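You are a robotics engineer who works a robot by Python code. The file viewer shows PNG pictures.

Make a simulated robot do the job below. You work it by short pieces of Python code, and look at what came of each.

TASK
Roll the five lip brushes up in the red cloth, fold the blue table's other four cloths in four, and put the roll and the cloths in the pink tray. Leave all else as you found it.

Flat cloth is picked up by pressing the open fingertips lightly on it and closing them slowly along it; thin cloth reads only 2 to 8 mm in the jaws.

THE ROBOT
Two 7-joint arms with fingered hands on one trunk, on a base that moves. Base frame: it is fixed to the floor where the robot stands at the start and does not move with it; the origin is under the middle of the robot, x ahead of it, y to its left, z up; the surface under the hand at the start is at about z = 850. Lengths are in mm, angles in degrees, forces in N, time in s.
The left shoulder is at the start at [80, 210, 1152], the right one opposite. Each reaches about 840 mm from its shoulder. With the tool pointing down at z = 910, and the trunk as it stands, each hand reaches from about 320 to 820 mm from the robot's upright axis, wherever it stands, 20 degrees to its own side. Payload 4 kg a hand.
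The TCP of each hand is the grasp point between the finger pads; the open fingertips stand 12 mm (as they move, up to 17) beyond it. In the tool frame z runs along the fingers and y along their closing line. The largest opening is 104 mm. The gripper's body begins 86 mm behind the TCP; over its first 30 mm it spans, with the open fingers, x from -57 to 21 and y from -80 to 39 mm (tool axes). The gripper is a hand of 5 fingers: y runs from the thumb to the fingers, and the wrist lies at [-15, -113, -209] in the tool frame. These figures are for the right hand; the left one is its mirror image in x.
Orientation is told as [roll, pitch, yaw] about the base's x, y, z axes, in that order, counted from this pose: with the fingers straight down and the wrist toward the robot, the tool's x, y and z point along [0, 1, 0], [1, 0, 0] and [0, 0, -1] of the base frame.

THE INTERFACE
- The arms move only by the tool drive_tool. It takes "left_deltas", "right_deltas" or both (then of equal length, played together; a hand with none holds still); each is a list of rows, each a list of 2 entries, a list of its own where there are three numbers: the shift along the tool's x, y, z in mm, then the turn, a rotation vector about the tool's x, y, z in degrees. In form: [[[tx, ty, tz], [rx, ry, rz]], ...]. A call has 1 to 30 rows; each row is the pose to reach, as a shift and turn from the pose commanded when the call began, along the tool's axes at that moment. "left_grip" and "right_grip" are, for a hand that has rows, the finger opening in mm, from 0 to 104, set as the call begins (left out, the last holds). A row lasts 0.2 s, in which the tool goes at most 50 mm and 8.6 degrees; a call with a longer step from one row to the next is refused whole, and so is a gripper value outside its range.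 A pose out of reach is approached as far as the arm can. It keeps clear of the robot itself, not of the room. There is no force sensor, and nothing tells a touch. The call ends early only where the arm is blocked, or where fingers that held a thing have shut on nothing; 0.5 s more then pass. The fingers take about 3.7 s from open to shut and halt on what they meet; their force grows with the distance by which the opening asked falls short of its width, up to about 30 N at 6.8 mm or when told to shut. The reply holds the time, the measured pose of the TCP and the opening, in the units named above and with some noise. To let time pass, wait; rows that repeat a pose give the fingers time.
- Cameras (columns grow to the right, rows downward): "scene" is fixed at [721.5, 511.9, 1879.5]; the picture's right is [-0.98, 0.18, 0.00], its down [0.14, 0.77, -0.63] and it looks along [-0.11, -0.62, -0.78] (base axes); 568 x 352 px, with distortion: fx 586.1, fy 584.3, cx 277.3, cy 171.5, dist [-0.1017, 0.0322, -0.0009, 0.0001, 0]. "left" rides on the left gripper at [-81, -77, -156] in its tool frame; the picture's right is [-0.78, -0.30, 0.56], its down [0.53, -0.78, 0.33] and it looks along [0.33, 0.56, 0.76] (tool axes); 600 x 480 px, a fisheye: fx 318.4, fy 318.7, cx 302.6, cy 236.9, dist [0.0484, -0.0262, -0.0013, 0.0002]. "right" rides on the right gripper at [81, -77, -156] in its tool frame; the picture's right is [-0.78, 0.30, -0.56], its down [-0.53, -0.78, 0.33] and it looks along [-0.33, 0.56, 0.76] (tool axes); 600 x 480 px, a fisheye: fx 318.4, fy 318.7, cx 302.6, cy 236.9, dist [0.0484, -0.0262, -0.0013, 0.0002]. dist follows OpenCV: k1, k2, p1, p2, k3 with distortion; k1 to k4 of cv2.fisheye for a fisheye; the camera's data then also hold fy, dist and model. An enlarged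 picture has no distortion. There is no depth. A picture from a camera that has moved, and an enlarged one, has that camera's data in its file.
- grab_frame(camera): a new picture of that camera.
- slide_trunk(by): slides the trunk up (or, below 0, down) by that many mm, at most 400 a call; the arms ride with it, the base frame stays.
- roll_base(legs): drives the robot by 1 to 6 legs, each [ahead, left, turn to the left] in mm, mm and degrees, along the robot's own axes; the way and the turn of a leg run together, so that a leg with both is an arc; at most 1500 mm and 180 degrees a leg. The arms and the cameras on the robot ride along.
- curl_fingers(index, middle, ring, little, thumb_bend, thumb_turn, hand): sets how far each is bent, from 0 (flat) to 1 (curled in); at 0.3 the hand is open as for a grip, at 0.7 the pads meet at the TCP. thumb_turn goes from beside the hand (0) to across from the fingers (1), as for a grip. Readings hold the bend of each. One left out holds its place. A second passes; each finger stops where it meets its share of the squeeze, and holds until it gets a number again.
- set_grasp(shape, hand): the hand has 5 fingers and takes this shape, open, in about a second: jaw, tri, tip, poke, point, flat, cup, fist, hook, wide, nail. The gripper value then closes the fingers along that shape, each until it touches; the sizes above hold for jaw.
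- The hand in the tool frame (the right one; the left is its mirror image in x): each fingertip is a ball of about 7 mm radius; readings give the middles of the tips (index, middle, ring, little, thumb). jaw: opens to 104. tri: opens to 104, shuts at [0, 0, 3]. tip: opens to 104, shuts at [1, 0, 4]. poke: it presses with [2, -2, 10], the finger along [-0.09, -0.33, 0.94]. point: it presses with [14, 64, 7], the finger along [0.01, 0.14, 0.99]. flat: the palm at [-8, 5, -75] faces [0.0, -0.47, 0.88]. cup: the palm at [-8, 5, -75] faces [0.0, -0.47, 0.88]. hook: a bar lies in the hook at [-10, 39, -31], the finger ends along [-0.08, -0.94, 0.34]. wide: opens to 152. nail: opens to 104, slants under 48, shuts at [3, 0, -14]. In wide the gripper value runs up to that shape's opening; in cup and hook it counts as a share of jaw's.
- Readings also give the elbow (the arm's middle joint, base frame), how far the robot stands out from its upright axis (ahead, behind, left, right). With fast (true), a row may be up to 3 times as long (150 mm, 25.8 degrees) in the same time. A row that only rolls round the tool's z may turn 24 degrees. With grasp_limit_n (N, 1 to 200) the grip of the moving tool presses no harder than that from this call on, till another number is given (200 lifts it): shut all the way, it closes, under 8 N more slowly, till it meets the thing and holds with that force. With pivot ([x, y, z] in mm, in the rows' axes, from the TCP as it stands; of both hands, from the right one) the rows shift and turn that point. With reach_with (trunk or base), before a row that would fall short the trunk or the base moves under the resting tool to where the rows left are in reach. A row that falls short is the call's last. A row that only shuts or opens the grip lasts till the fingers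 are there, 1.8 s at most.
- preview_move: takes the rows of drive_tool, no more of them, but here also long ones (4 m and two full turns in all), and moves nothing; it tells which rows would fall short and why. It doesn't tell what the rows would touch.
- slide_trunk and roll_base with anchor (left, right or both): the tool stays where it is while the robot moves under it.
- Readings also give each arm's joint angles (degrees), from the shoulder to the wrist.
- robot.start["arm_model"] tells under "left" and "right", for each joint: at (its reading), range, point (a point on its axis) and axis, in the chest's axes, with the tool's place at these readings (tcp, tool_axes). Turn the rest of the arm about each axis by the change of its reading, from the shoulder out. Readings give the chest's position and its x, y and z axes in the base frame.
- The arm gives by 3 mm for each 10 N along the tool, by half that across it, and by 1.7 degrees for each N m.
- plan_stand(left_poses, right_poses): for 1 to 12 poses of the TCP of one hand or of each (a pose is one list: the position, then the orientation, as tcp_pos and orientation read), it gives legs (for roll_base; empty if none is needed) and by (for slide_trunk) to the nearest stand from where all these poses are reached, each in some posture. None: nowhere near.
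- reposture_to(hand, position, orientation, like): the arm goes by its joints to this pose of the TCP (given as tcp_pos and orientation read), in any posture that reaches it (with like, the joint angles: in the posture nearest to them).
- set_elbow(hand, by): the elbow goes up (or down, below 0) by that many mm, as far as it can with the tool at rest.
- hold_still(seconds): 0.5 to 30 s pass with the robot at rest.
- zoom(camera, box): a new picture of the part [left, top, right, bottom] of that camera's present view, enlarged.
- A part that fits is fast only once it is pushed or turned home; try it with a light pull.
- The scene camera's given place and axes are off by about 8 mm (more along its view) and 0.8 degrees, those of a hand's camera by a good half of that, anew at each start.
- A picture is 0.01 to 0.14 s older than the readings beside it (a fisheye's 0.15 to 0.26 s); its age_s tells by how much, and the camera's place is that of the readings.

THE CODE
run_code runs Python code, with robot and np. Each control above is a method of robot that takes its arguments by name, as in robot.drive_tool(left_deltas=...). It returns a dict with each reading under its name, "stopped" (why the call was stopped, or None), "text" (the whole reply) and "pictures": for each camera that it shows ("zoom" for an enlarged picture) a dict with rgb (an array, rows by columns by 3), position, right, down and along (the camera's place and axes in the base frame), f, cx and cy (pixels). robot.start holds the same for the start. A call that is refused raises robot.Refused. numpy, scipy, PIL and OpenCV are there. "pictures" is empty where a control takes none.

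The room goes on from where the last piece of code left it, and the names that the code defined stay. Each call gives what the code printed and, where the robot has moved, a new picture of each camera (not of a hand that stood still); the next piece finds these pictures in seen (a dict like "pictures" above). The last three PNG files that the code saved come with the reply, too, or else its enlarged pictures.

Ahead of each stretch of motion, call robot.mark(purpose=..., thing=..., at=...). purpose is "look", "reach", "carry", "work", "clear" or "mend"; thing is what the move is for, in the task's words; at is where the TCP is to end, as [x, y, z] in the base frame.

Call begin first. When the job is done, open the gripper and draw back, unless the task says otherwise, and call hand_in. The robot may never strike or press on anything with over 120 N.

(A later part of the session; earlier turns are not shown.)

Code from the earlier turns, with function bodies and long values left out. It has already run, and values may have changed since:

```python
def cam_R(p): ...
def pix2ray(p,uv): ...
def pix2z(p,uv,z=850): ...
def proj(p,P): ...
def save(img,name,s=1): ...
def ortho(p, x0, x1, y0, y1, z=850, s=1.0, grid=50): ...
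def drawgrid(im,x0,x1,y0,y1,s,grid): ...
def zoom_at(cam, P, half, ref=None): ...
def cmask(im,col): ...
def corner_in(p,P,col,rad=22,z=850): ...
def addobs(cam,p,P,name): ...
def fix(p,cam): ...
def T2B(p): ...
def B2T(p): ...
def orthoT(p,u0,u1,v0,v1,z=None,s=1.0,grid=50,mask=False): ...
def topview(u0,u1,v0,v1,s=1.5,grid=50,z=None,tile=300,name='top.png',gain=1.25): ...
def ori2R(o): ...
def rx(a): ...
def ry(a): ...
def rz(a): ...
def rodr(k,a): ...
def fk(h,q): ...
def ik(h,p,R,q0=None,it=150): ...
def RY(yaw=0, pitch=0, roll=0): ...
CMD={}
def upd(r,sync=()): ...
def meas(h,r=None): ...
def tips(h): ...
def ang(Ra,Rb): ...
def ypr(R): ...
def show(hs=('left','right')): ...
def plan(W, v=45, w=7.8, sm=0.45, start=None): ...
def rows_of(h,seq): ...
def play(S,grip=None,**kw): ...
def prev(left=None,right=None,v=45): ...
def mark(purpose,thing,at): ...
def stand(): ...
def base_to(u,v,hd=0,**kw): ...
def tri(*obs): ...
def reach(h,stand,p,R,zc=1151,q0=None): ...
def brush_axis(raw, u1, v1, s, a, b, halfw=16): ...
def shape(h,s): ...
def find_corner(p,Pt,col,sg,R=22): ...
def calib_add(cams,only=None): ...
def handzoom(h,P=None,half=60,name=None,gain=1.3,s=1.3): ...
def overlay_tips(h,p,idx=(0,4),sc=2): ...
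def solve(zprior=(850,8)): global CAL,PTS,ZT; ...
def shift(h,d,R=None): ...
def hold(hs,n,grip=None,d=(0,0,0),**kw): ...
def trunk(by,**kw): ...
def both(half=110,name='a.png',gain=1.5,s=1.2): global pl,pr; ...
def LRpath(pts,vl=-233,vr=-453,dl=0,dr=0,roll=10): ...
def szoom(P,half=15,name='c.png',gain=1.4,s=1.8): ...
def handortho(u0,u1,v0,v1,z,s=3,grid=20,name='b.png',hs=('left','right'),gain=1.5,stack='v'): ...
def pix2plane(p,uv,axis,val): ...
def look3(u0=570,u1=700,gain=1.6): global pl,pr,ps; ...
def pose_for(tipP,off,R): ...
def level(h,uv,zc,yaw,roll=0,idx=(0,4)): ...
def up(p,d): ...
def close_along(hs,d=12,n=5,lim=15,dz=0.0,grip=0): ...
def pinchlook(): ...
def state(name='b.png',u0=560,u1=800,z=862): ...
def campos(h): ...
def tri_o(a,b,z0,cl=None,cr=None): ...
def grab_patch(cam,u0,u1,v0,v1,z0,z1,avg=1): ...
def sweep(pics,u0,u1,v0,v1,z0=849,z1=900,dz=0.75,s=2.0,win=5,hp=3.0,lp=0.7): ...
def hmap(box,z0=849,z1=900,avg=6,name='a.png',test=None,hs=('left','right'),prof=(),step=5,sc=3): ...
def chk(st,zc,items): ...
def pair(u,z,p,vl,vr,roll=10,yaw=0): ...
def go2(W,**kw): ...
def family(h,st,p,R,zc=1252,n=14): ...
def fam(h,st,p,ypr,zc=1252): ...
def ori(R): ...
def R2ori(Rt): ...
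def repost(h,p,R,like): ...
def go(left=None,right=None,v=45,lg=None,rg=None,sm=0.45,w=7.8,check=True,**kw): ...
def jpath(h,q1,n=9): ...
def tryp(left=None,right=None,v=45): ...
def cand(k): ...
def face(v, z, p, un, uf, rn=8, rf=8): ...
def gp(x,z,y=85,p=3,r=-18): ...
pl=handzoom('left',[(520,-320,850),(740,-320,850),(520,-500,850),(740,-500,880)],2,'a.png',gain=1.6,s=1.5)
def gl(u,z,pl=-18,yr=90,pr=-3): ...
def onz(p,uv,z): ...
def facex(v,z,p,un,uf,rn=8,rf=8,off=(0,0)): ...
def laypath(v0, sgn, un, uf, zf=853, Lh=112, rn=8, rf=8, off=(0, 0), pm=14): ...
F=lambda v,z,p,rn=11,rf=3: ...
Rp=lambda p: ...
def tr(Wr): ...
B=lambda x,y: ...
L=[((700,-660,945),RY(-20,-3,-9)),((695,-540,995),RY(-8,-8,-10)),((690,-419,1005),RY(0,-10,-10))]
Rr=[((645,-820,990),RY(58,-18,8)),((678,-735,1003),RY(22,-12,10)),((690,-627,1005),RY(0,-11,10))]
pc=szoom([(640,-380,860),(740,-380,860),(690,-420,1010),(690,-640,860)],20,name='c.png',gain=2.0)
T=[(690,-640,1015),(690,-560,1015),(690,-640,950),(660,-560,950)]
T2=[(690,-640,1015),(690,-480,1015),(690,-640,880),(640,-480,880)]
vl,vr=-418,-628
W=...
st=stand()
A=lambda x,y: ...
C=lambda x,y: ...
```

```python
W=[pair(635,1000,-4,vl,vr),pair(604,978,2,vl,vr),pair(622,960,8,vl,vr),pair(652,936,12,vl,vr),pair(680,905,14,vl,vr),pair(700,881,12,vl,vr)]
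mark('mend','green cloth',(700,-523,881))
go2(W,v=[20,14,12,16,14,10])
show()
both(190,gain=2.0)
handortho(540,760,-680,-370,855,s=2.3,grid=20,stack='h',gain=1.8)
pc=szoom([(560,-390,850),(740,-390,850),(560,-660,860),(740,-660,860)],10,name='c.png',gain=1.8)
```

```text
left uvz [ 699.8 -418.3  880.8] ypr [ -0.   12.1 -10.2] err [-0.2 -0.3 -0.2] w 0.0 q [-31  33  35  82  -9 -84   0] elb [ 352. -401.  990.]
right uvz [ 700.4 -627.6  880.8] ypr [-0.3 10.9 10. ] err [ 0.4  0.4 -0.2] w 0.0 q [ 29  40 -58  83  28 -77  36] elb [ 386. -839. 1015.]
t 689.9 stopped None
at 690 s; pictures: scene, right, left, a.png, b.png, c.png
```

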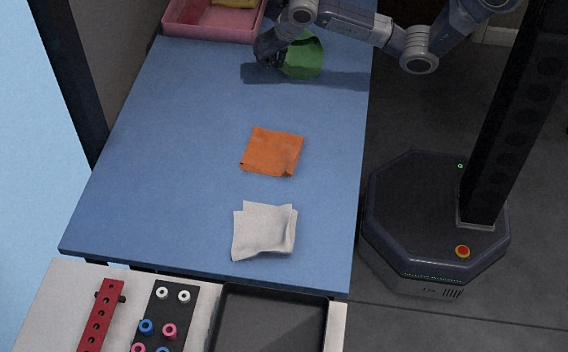

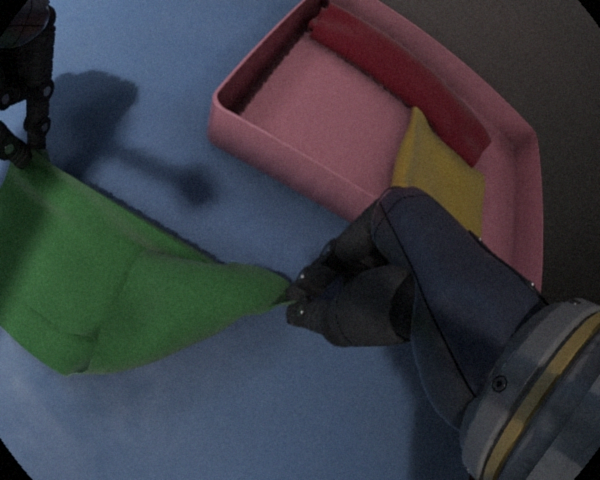

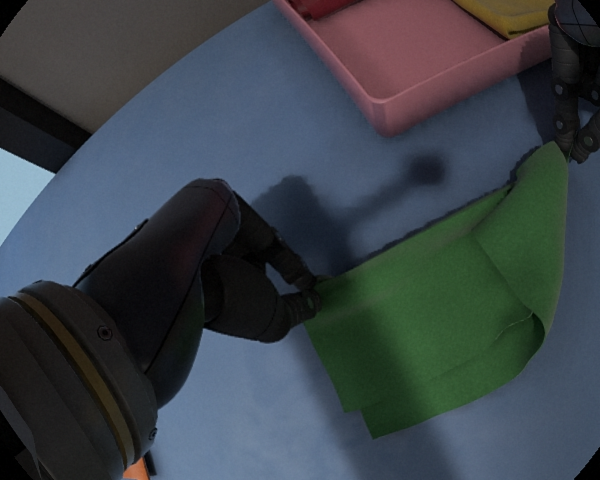

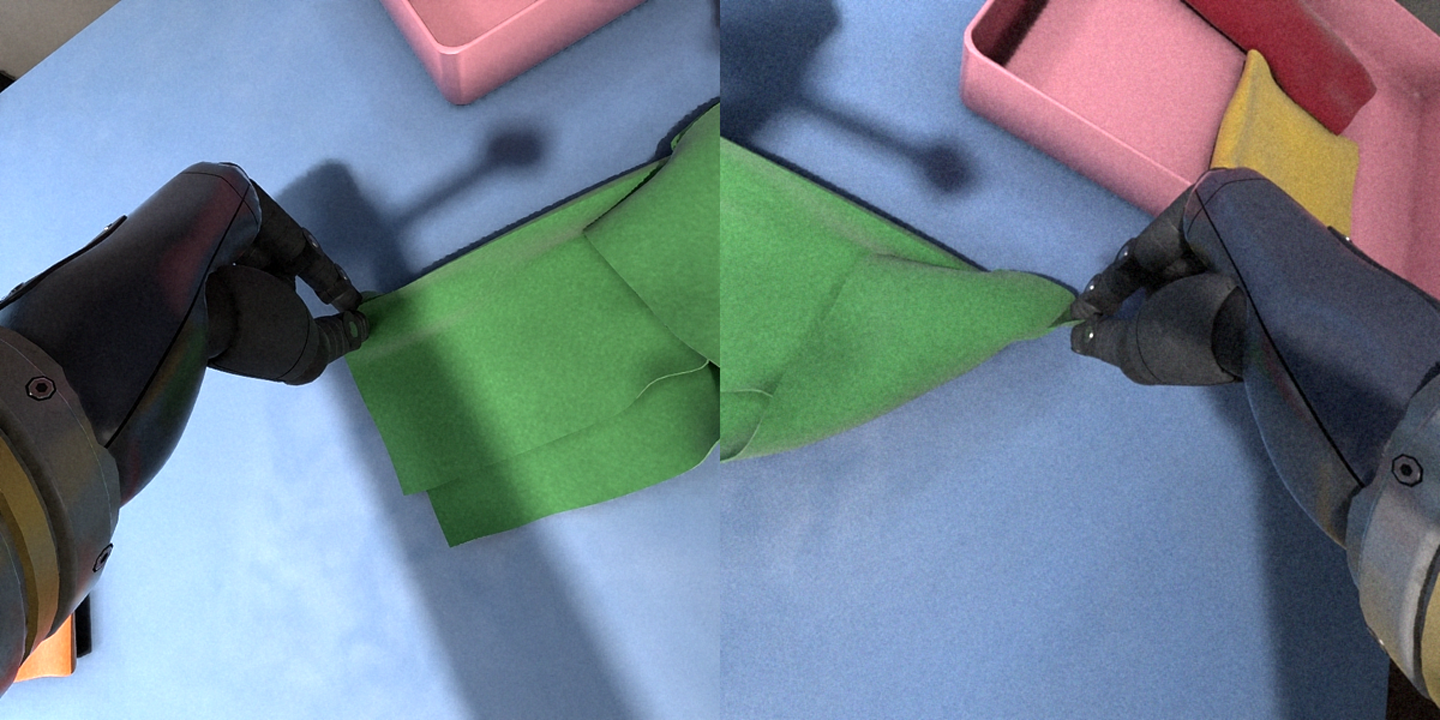

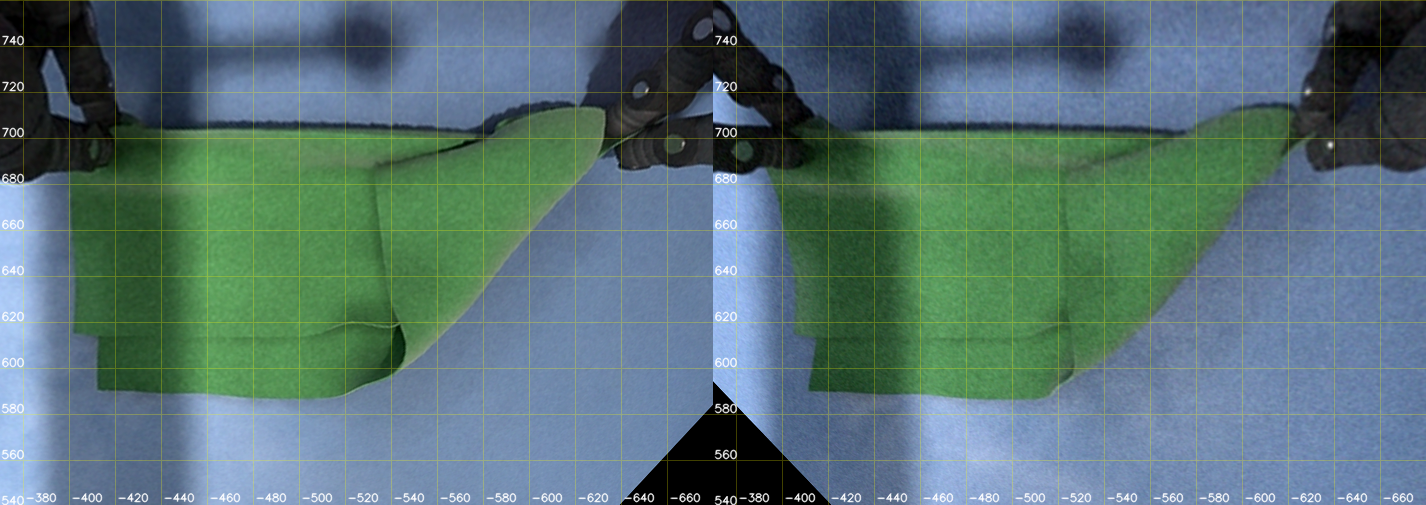

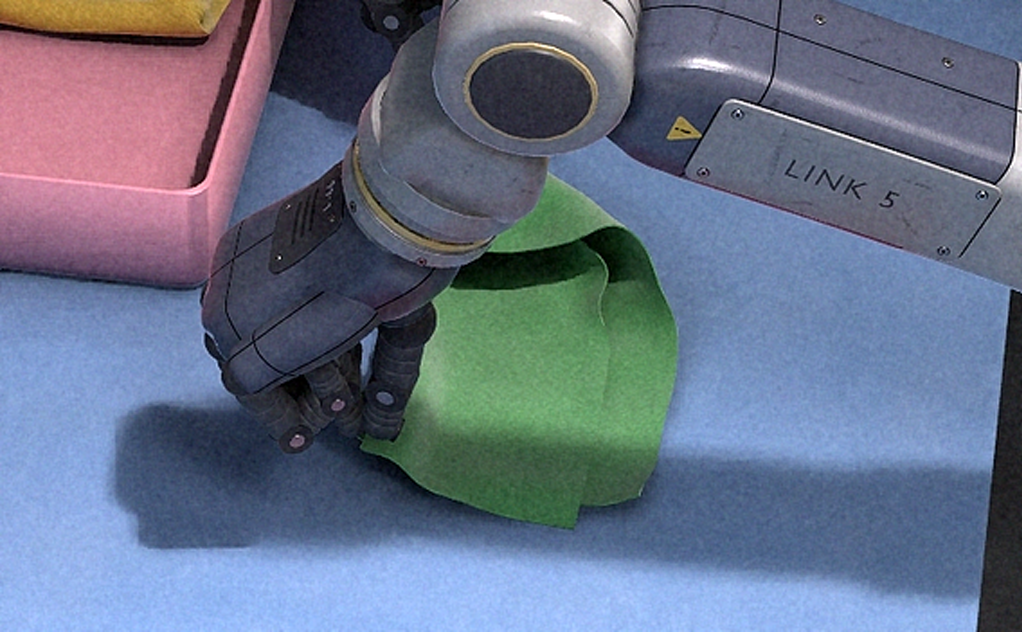

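```python
hold(['right'],4,30,d=(4,-8,4),grasp_limit_n=200)
go(right=[shift('right',(-8,-14,25),RY(0,4,10)),((670,-660,935),RY(0,0,10))],v=14)
show(['right'])
handortho(540,760,-690,-370,855,s=2.2,grid=20,stack='h',gain=1.8)
T=[(570,-500,850),(730,-500,850),(570,-660,880),(730,-660,880)]
pa=handzoom('left',T,10,name='a.png',gain=2.0,s=1.4)
pb=handzoom('right',T,10,name='c.png',gain=2.0,s=1.4)
```

```text
right uvz [ 669.9 -660.   934.1] ypr [-0.2  0.3 10. ] err [-0.1  0.  -0.9] w 31.2 q [ 42  32 -61 103  21 -80  31] elb [ 332. -847.  991.]
t 692.9 stopped None
at 693 s; pictures: scene, right, b.png, a.png, c.png
```

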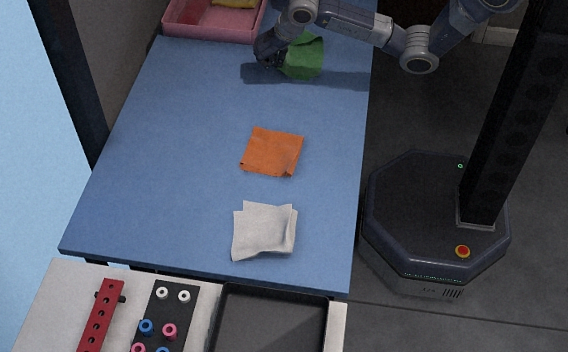

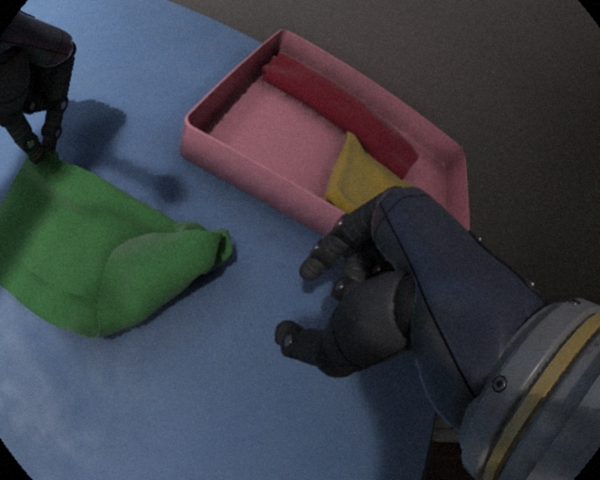

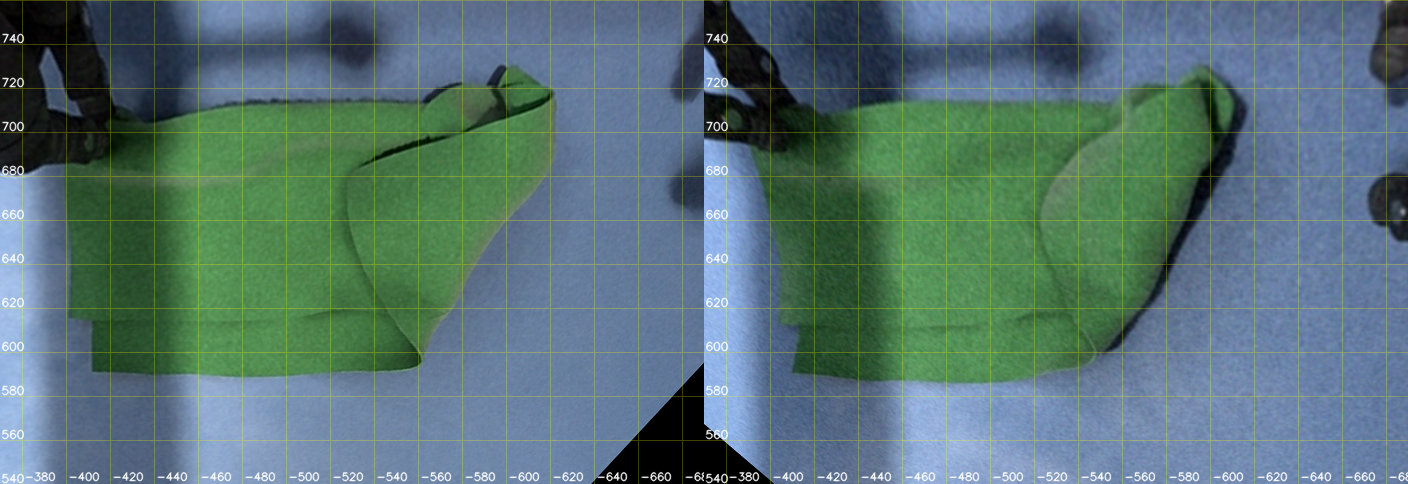

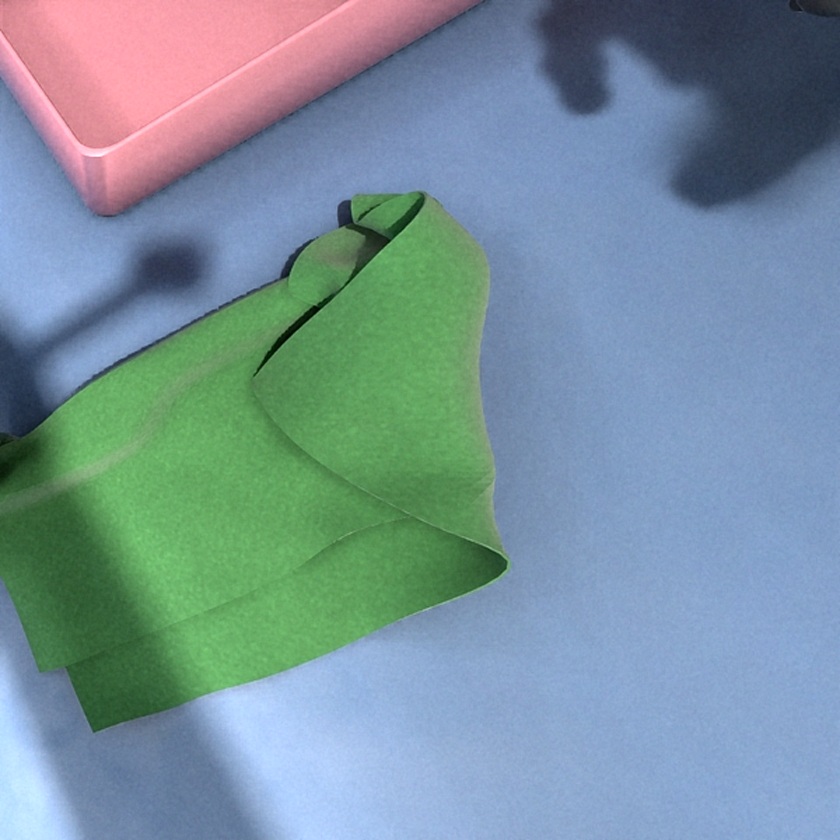

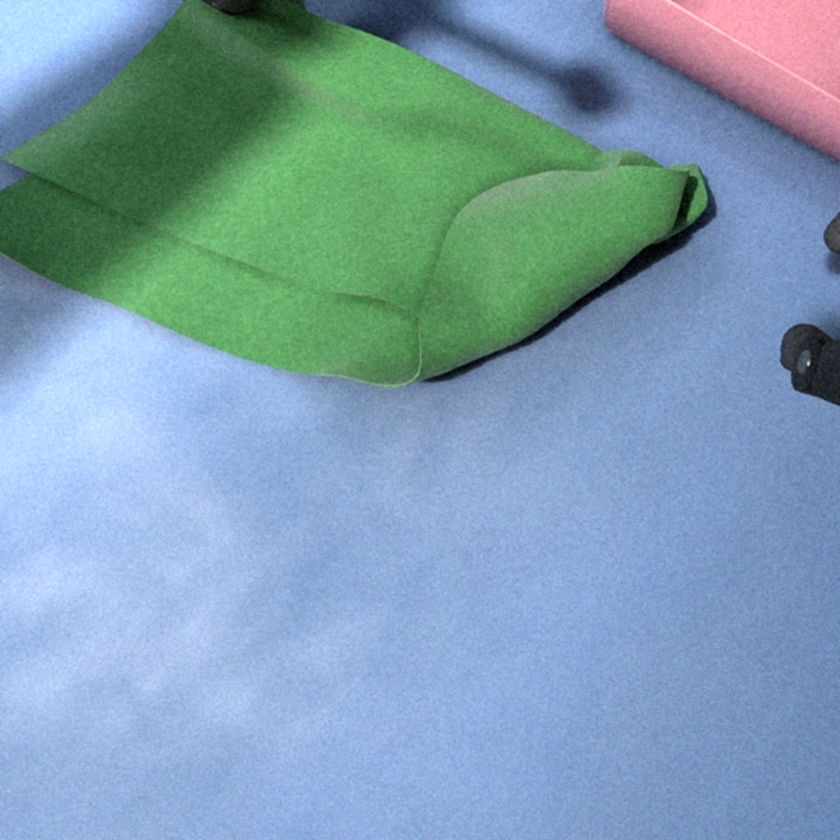

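```python
A=lambda x,y:(pa,(x/1.4,y/1.4)); B=lambda x,y:(pb,(x/1.4,y/1.4))
def curve(pts,n=12):
    pts=np.array(pts,float); return np.vstack([np.linspace(pts[i],pts[i+1],n,endpoint=False) for i in range(len(pts)-1)]+[pts[-1:]])
cb=curve([(400,385),(418,375),(421,345),(421,312),(433,270),(447,230),(462,207),(490,188),(530,174),(600,168),(685,170)])
for a in [(507,565),(490,548),(440,527),(400,510),(350,482),(300,448),(268,415),(253,378),(300,330),(370,262),(422,195)]:
    o=sorted([(tri(A(*a),B(*b))[1][0],tuple(b.round(0)),tri(A(*a),B(*b))[0]) for b in cb],key=lambda t:t[0])
    print(a,o[0][0],o[0][2])
print('inner edge',tri(A(405,518),B(412,312)),tri(A(340,540),B(350,295)))
print(tri(A(38,670),B(2,159)))
hmap((590,730,-630,-500),z0=849,z1=895,prof=(-530,-545,-560,-580),name='a.png',sc=2,avg=4);
```

```text
(507, 565) 0.0 [ 600.1 -552.4  874.8]
(490, 548) 0.0 [ 606.8 -549.5  880.1]
(440, 527) 0.0 [ 615.9 -542.9  878.8]
(400, 510) 0.1 [ 623.1 -538.6  873.4]
(350, 482) 0.1 [ 635.7 -532.7  869.4]
(300, 448) 0.1 [ 651.9 -527.   865.8]
(268, 415) 0.0 [ 667.  -526.3  859. ]
(253, 378) 0.3 [ 682.4 -531.3  852.3]
(300, 330) 0.4 [ 688.1 -549.1  870.7]
(370, 262) 0.4 [ 696.4 -574.   885.3]
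(422, 195) 0.4 [ 706.1 -595.   891.2]
inner edge (array([ 618.3, -538.5,  870.6]), [2.0, 2.0]) (array([ 617.5, -518.8,  867.4]), [3.6, 3.6])
(array([ 614.1, -397.3,  844.9]), [0.8, 0.8])
epi 1.5 [0.21, 0.21, 0.22, 0.23, 0.22, 0.23, 0.31, 0.32, 0.25]
-530 728:863 723:879 718:854 713:856 708:893? 703:866 698:864 693:860 688:858? 683:891? 678:856? 673:858? 668:860? 663:862? 658:863 653:865 648:866 643:866 638:866 633:867 628:853? 623:854? 618:855 613:852 608:853 603:854 598:856? 593:860
-545 728:850 723:858 718:853 713:856 708:855? 703:866? 698:874? 693:879? 688:869? 683:849? 678:850? 673:890? 668:871? 663:878? 658:874? 653:873? 648:870 643:868 638:868 633:868 628:872 623:874 618:875 613:877 608:878 603:878? 598:868 593:866
-560 728:857 723:895? 718:886? 713:877? 708:856? 703:858? 698:858? 693:878 688:878? 683:872? 678:884? 673:884? 668:869? 663:884 658:883 653:883 648:879 643:878? 638:876? 633:873? 628:872 623:874 618:874? 613:856? 608:860? 603:861? 598:892? 593:886?
-580 728:856? 723:853 718:854? 713:850? 708:850? 703:895 698:895 693:893? 688:892 683:892 678:891 673:890? 668:887 663:880? 658:872? 653:888? 648:868? 643:857? 638:856 633:856 628:856 623:875 618:884? 613:869? 608:849? 603:884? 598:893? 593:887?
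at 693 s; pictures: a.png
```

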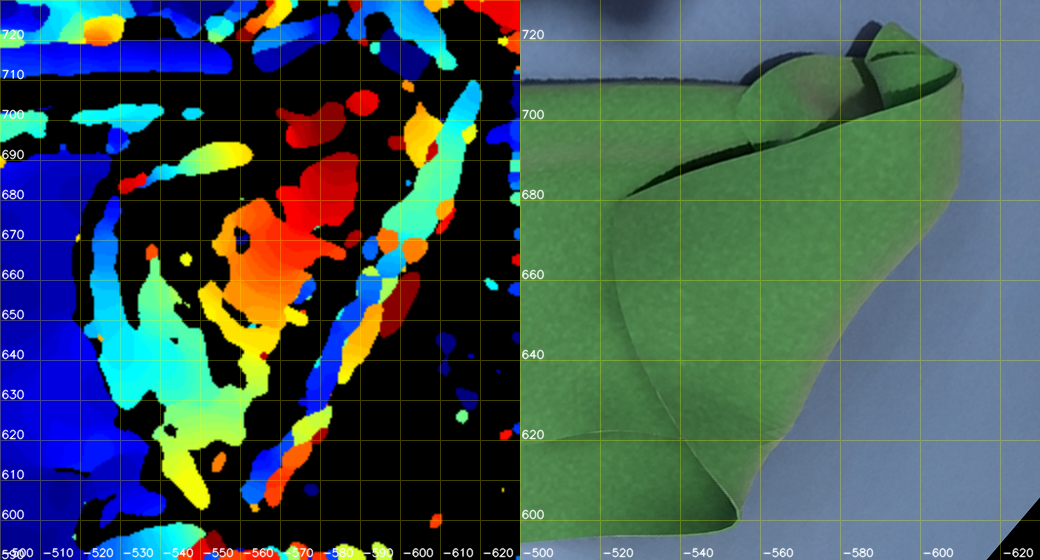

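```python
hold(['left'],4,30,d=(8,4,4),grasp_limit_n=200)
Ra=RY(0,1,-32); pa_=np.array([634,-440,861.0])
L=[shift('left',(0,6,26),RY(0,6,-16)),(pa_+[8,4,36],Ra),(pa_+[0,0,22],Ra)]
Rr=[((668,-650,935),RY(5,0,10)),((660,-590,930),RY(25,0,8)),((650,-535,925),RY(35,0,6))]
print(tryp(L,Rr,v=14))
go(L[:1],Rr[:1],v=12,rg=0)
go(L[1:],Rr[1:],v=14,lg=0)
show()
topview(560,740,-660,-380,s=3,grid=20,z=853,gain=1.7)
handortho(560,740,-660,-380,854,s=2.5,grid=20,stack='h',gain=1.8)
```

```text
(13, 'every row is in reach')
left uvz [ 634.2 -439.8  882.5] ypr [ -0.1   1.  -32. ] err [ 0.2  0.2 -0.5] w 0.0 q [-43   7  46 101  25 -70   5] elb [ 240. -340.  952.]
right uvz [ 650.3 -534.6  925.2] ypr [34.8  0.2  6.2] err [0.3 0.4 0.2] w 0.0 q [ 28  41 -65  94  37 -72  13] elb [ 391. -838. 1020.]
t 699.1 stopped None
at 701 s; pictures: scene, right, left, top.png, b.png
```

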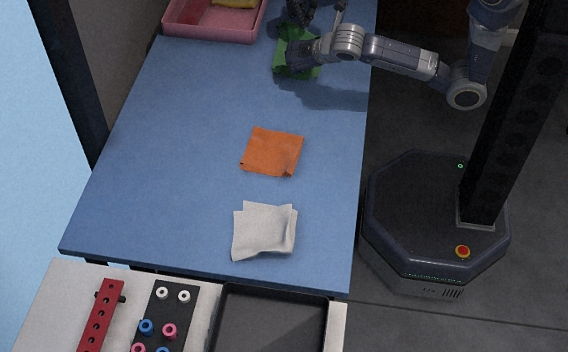

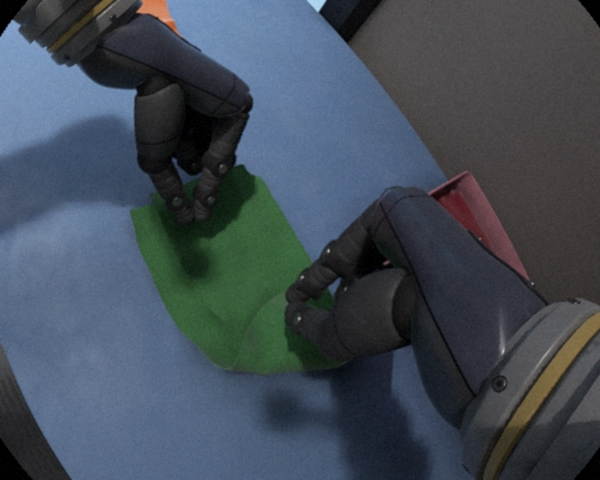

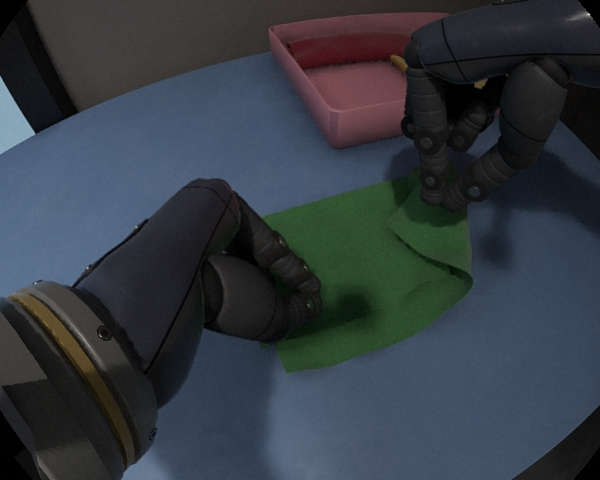

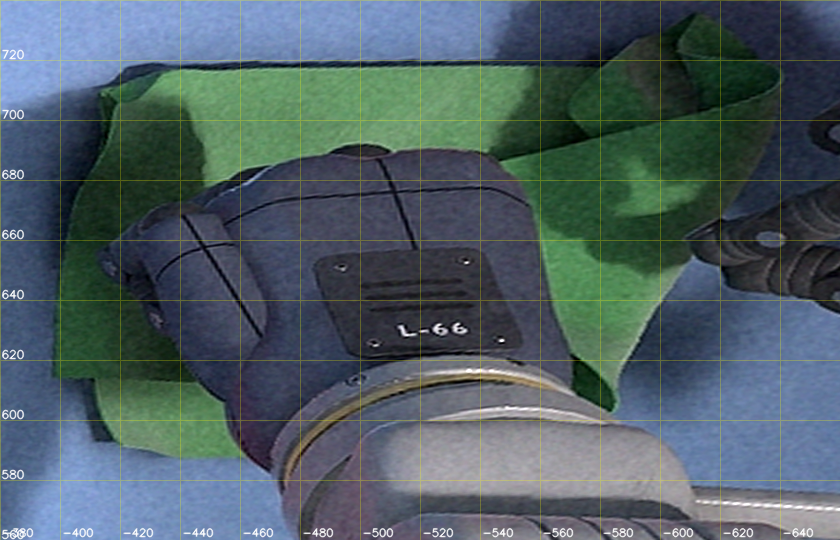

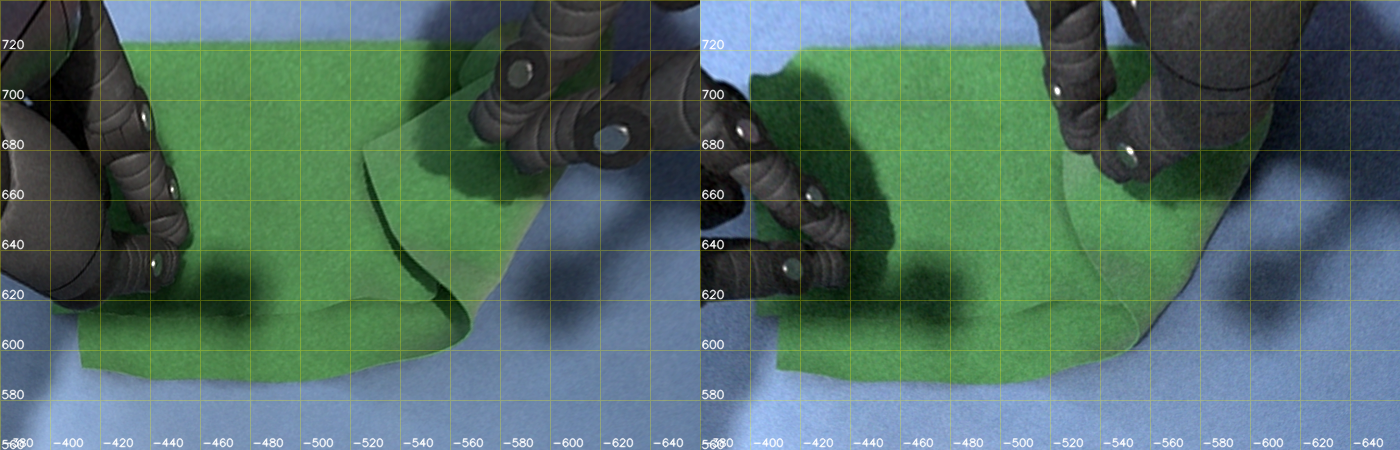

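```python
show(); print(stand())
topview(520,1060,-860,200,s=1.2,grid=50,name='top.png',gain=1.3)
handortho(560,760,-660,-380,856,s=3,grid=20,name='b.png',gain=1.4)
szoom([(580,-400,855),(740,-400,855),(580,-660,855),(740,-660,855)],10,'c.png',1.4)
```

```text
left uvz [ 634.2 -439.8  882.5] ypr [ -0.1   1.  -32. ] err [ 0.2  0.2 -0.5] w 0.0 q [-43   7  46 101  25 -70   5] elb [ 240. -340.  952.]
right uvz [ 650.3 -534.6  925.2] ypr [34.8  0.2  6.2] err [0.3 0.4 0.2] w 0.0 q [ 28  41 -65  94  37 -72  13] elb [ 391. -838. 1020.]
t 699.1 stopped None
(np.float64(148.2), np.float64(-522.6), 0.2)
at 701 s; pictures: top.png, b.png, c.png
```

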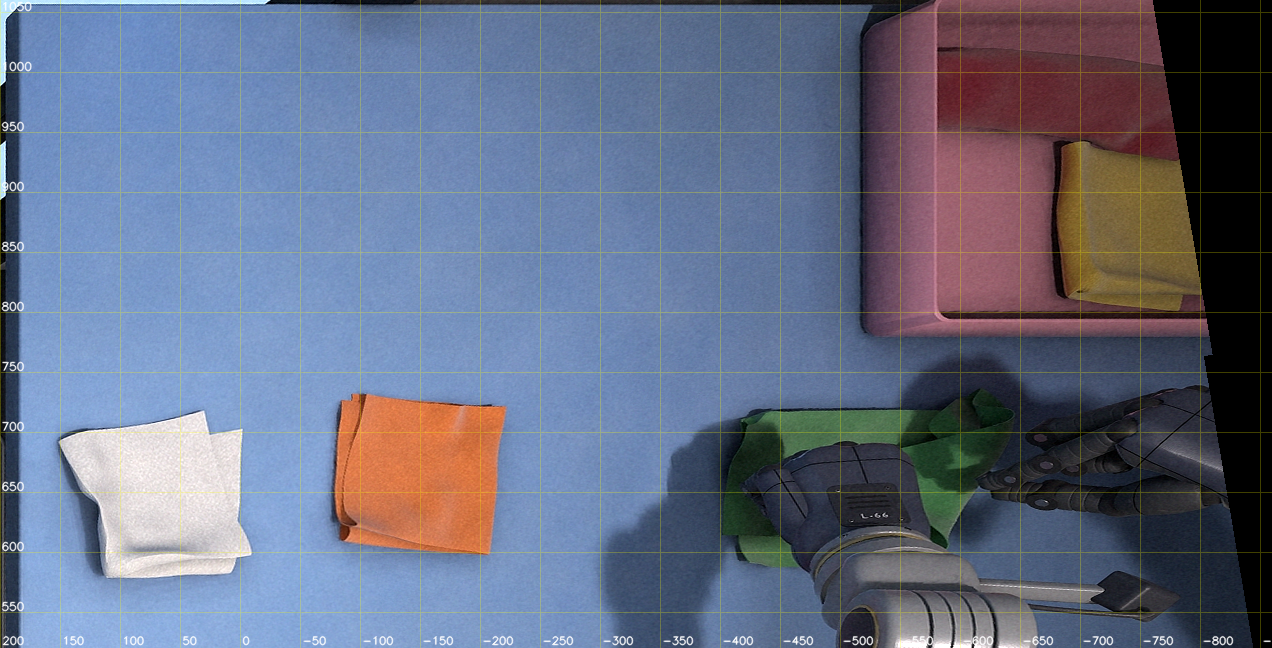

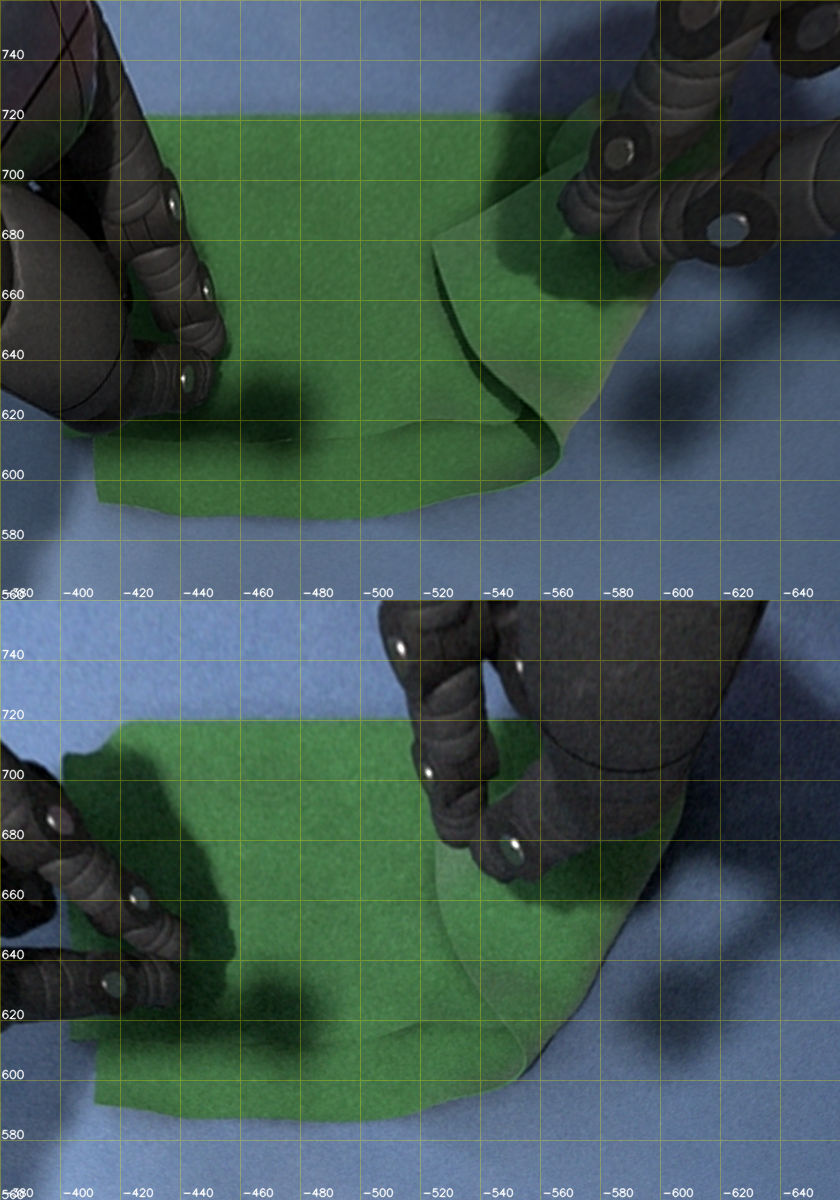

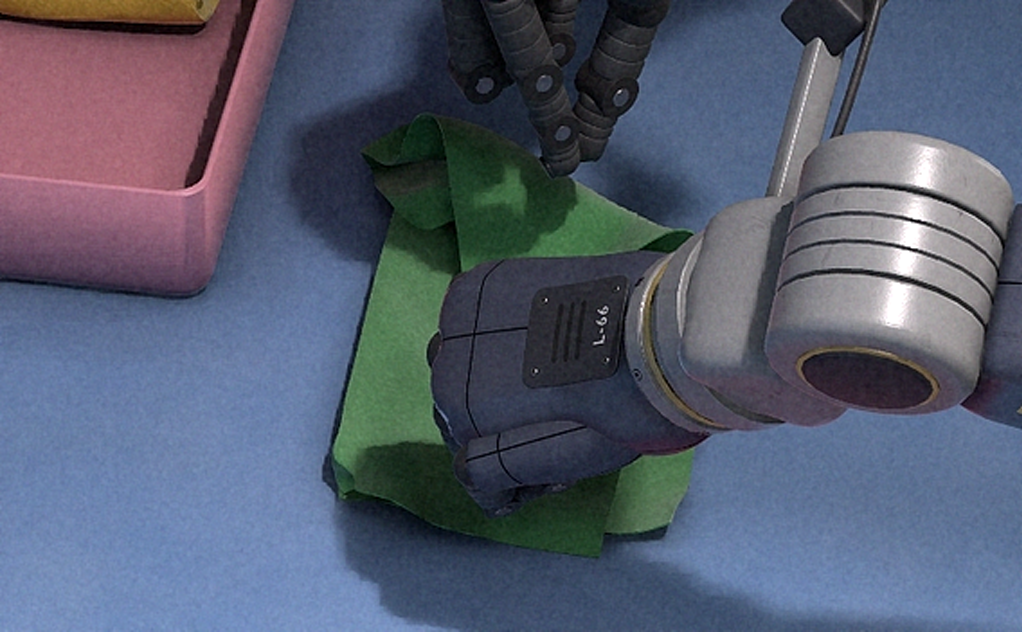

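```python
RL=RY(0,1,-32); RR=RY(35,0,6)
print(tips('left').round(1)); print(tips('right').round(1))
print(tryp(left=[((634,-440,861),RL),((625,-448,861),RL)],right=[((652,-515,900),RR),((648,-508,869),RR)]))
```

```text
[[ 637.1 -444.3  880.3]
 [ 630.8 -404.8  921.6]
 [ 629.1 -387.6  920. ]
 [ 627.3 -374.6  918.5]
 [ 626.  -440.7  879.4]]
[[ 649.8 -530.9  921.1]
 [ 654.9 -548.4  975.2]
 [ 664.  -564.   982.2]
 [ 669.8 -574.6  986.9]
 [ 643.  -540.3  922.5]]
(3, 'every row is in reach')
at 701 s; pictures: scene
```

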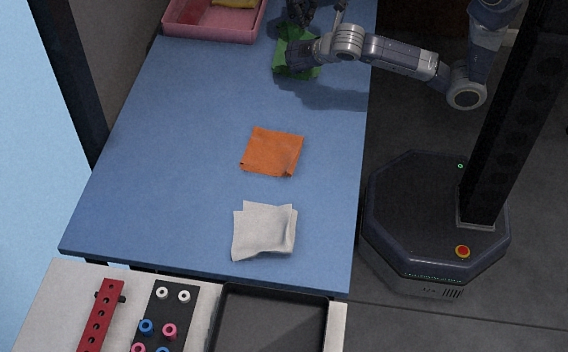

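```python
mark('mend','green cloth',(625,-448,861))
go(left=[((634,-440,868),RL),((634,-440,861.3),RL)],right=[((650,-520,905),RR),((649,-512,890),RR)],v=[25,8])
go(left=[((625,-448,861.3),RL)],right=[((646,-508,870),RR)],v=8)
show()
handortho(560,760,-660,-380,856,s=3,grid=20,name='b.png',gain=1.4)
both(70)
```

```text
left uvz [ 625.  -448.2  860.9] ypr [ -0.1   1.  -32. ] err [-0.  -0.2 -0.4] w 0.0 q [-45   3  45 100  26 -64   8] elb [ 223. -324.  951.]
right uvz [ 646.4 -507.4  869.6] ypr [34.9  0.2  6.1] err [ 0.4  0.6 -0.4] w 0.0 q [ 24  36 -68  88  31 -64  14] elb [ 378. -820. 1004.]
t 704.6 stopped None
at 710 s; pictures: scene, right, left, b.png, a.png
```

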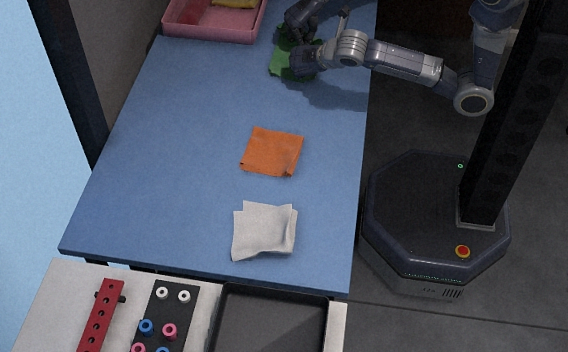

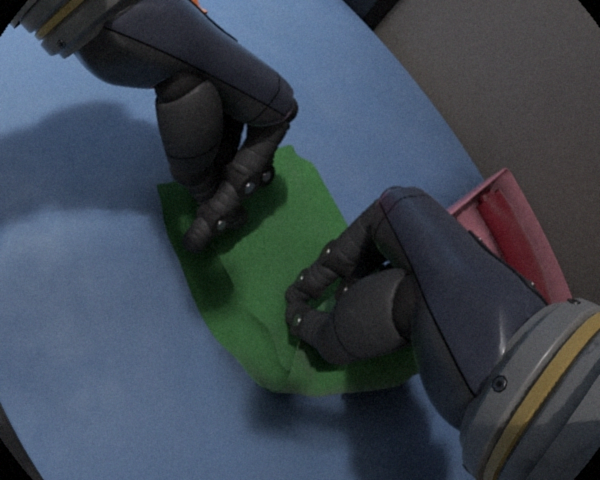

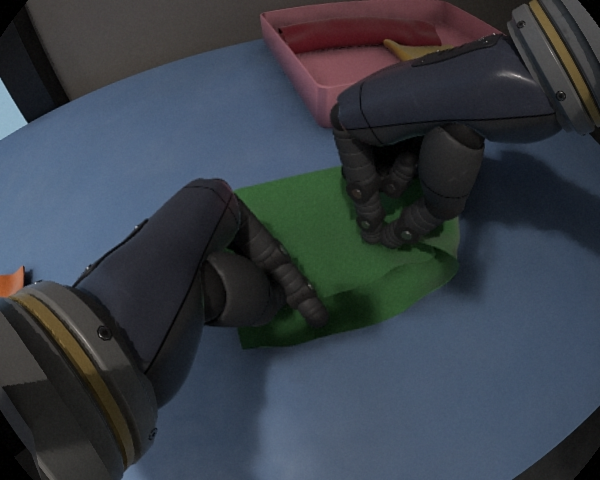

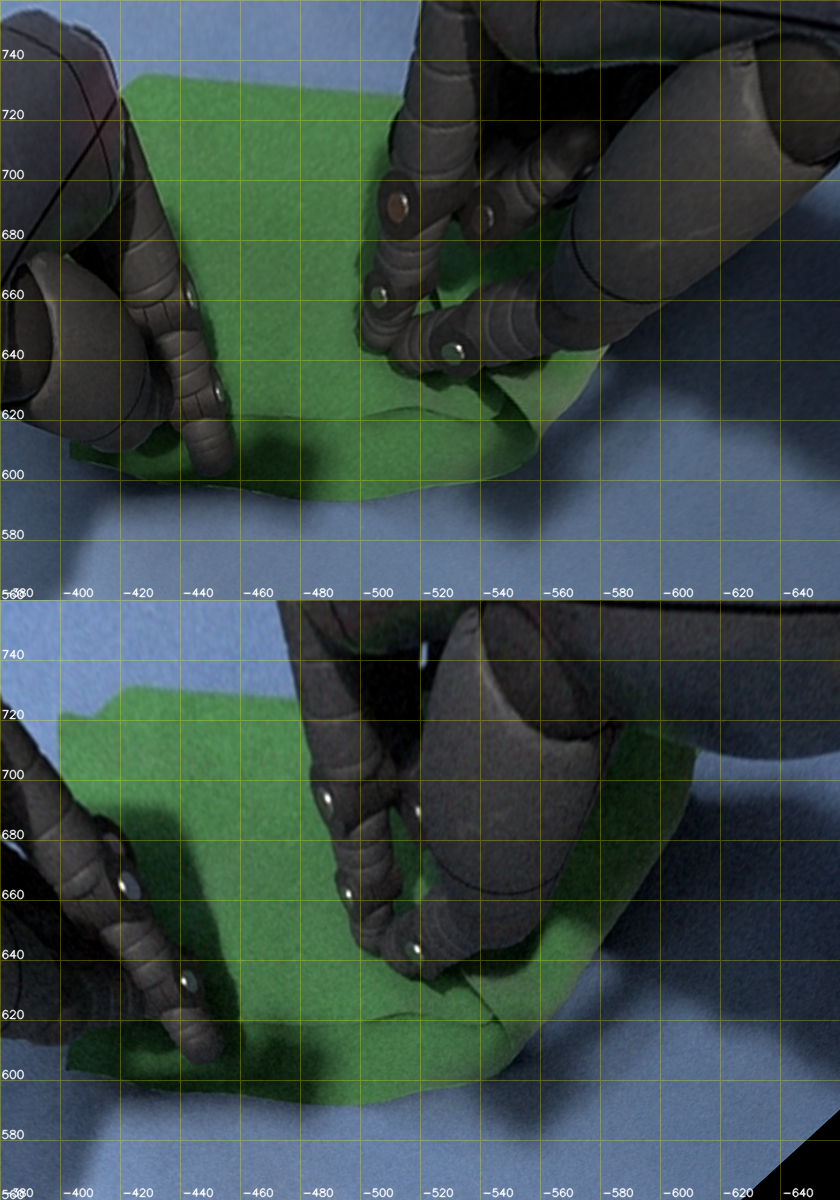

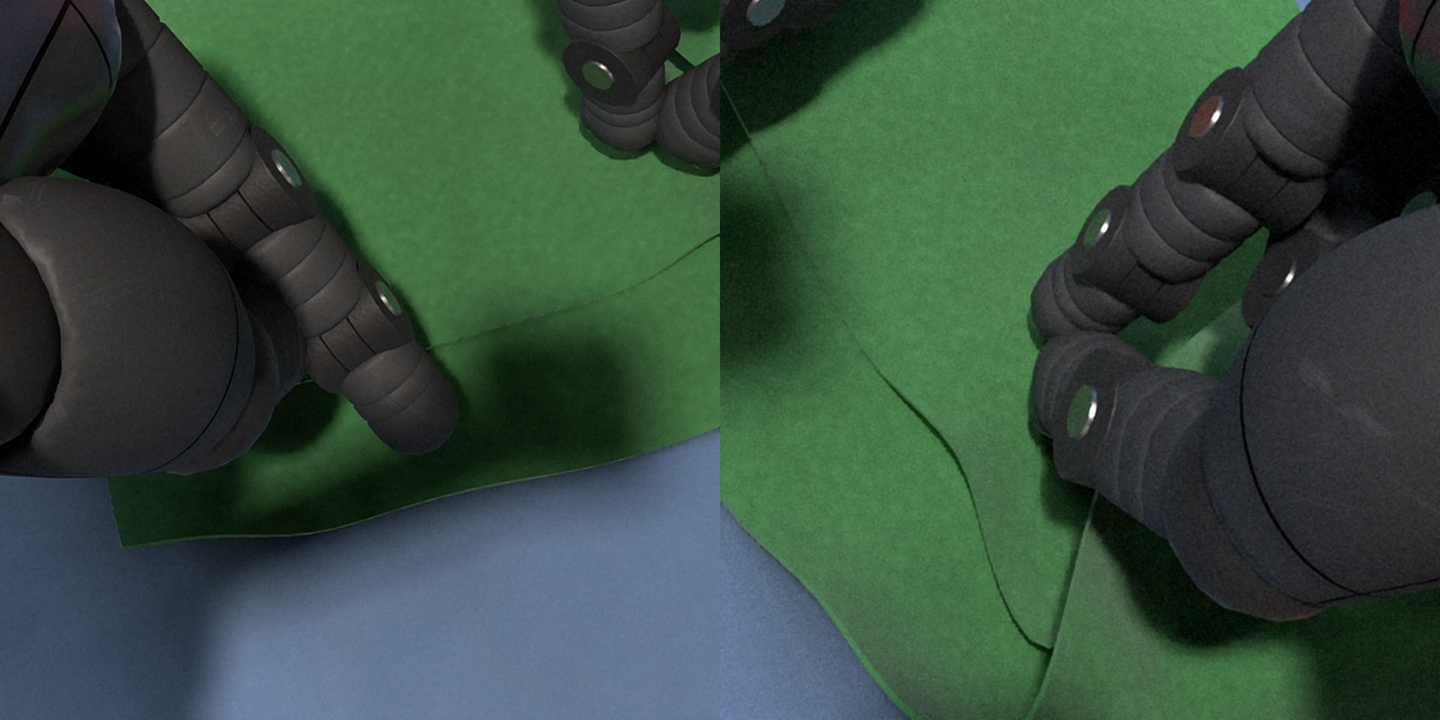

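```python
print(tips('left').round(1)[[0,4]]); print(tips('right').round(1)[[0,4]])
for y,p,r in [(20,0,0),(10,0,0),(0,0,0),(35,20,0),(35,25,-10),(50,25,0),(20,15,-8),(35,0,-15),(60,30,0)]:
    print((y,p,r),tryp(right=[((652,-512,868),RY(y,p,r))]))
```

```text
[[ 604.1 -449.9  872.6]
 [ 638.6 -441.2  861.7]]
[[ 645.1 -503.   866.5]
 [ 639.4 -513.4  867.3]]
(20, 0, 0) (3, 'every row is in reach')
(10, 0, 0) (5, 'every row is in reach')
(0, 0, 0) (6, 'every row is in reach')
(35, 20, 0) (4, 'every row is in reach')
(35, 25, -10) (5, 'every row is in reach')
(50, 25, 0) (5, 'every row is in reach')
(20, 15, -8) (5, 'every row is in reach')
(35, 0, -15) (4, 'every row is in reach')
(60, 30, 0) (7, 'every row is in reach')
at 716 s; pictures: scene
```

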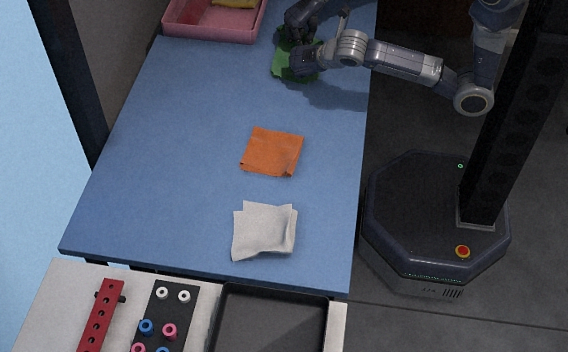

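```python
W=[((650,-516,866),RY(24,6,-4)),((643,-540,866),RY(14,6,-14)),((632,-565,873),RY(5,5,-22))]
W2=[((620,-595,879),RY(0,5,-25)),((608,-625,876),RY(0,5,-25)),((600,-655,870),RY(0,5,-25))]
pl_,Rl=CMD['left']
ptsL={'cam':[-81,-77,-156],'wrist':[15,-113,-209],'body':[-21,-40,-100],'knuck':[-21,40,-90]}
ptsR={'cam':[81,-77,-156],'wrist':[-15,-113,-209],'body':[21,-40,-100],'knuck':[21,40,-90]}
for p,R in [CMD['right']]+W+W2:
    p=np.array(p,float)
    print(p,{k:min((round(float(np.linalg.norm(p+R@np.array(a)-pl_-Rl@np.array(b)))),kk) for kk,b in ptsL.items()) for k,a in ptsR.items()})
print(tryp(right=W+W2,v=15))
```

```text
[ 646. -508.  870.] {'cam': (66, 'cam'), 'wrist': (175, 'cam'), 'body': (112, 'body'), 'knuck': (59, 'knuck')}
[ 650. -516.  866.] {'cam': (28, 'cam'), 'wrist': (130, 'cam'), 'body': (94, 'body'), 'knuck': (56, 'knuck')}
[ 643. -540.  866.] {'cam': (34, 'cam'), 'wrist': (104, 'cam'), 'body': (93, 'body'), 'knuck': (71, 'knuck')}
[ 632. -565.  873.] {'cam': (45, 'cam'), 'wrist': (89, 'cam'), 'body': (99, 'body'), 'knuck': (90, 'knuck')}
[ 620. -595.  879.] {'cam': (50, 'cam'), 'wrist': (101, 'cam'), 'body': (121, 'body'), 'knuck': (120, 'knuck')}
[ 608. -625.  876.] {'cam': (72, 'cam'), 'wrist': (130, 'cam'), 'body': (151, 'body'), 'knuck': (150, 'knuck')}
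[ 600. -655.  870.] {'cam': (100, 'cam'), 'wrist': (158, 'cam'), 'body': (181, 'cam'), 'knuck': (181, 'knuck')}
(13, 'every row is in reach')
at 718 s; pictures: scene
```

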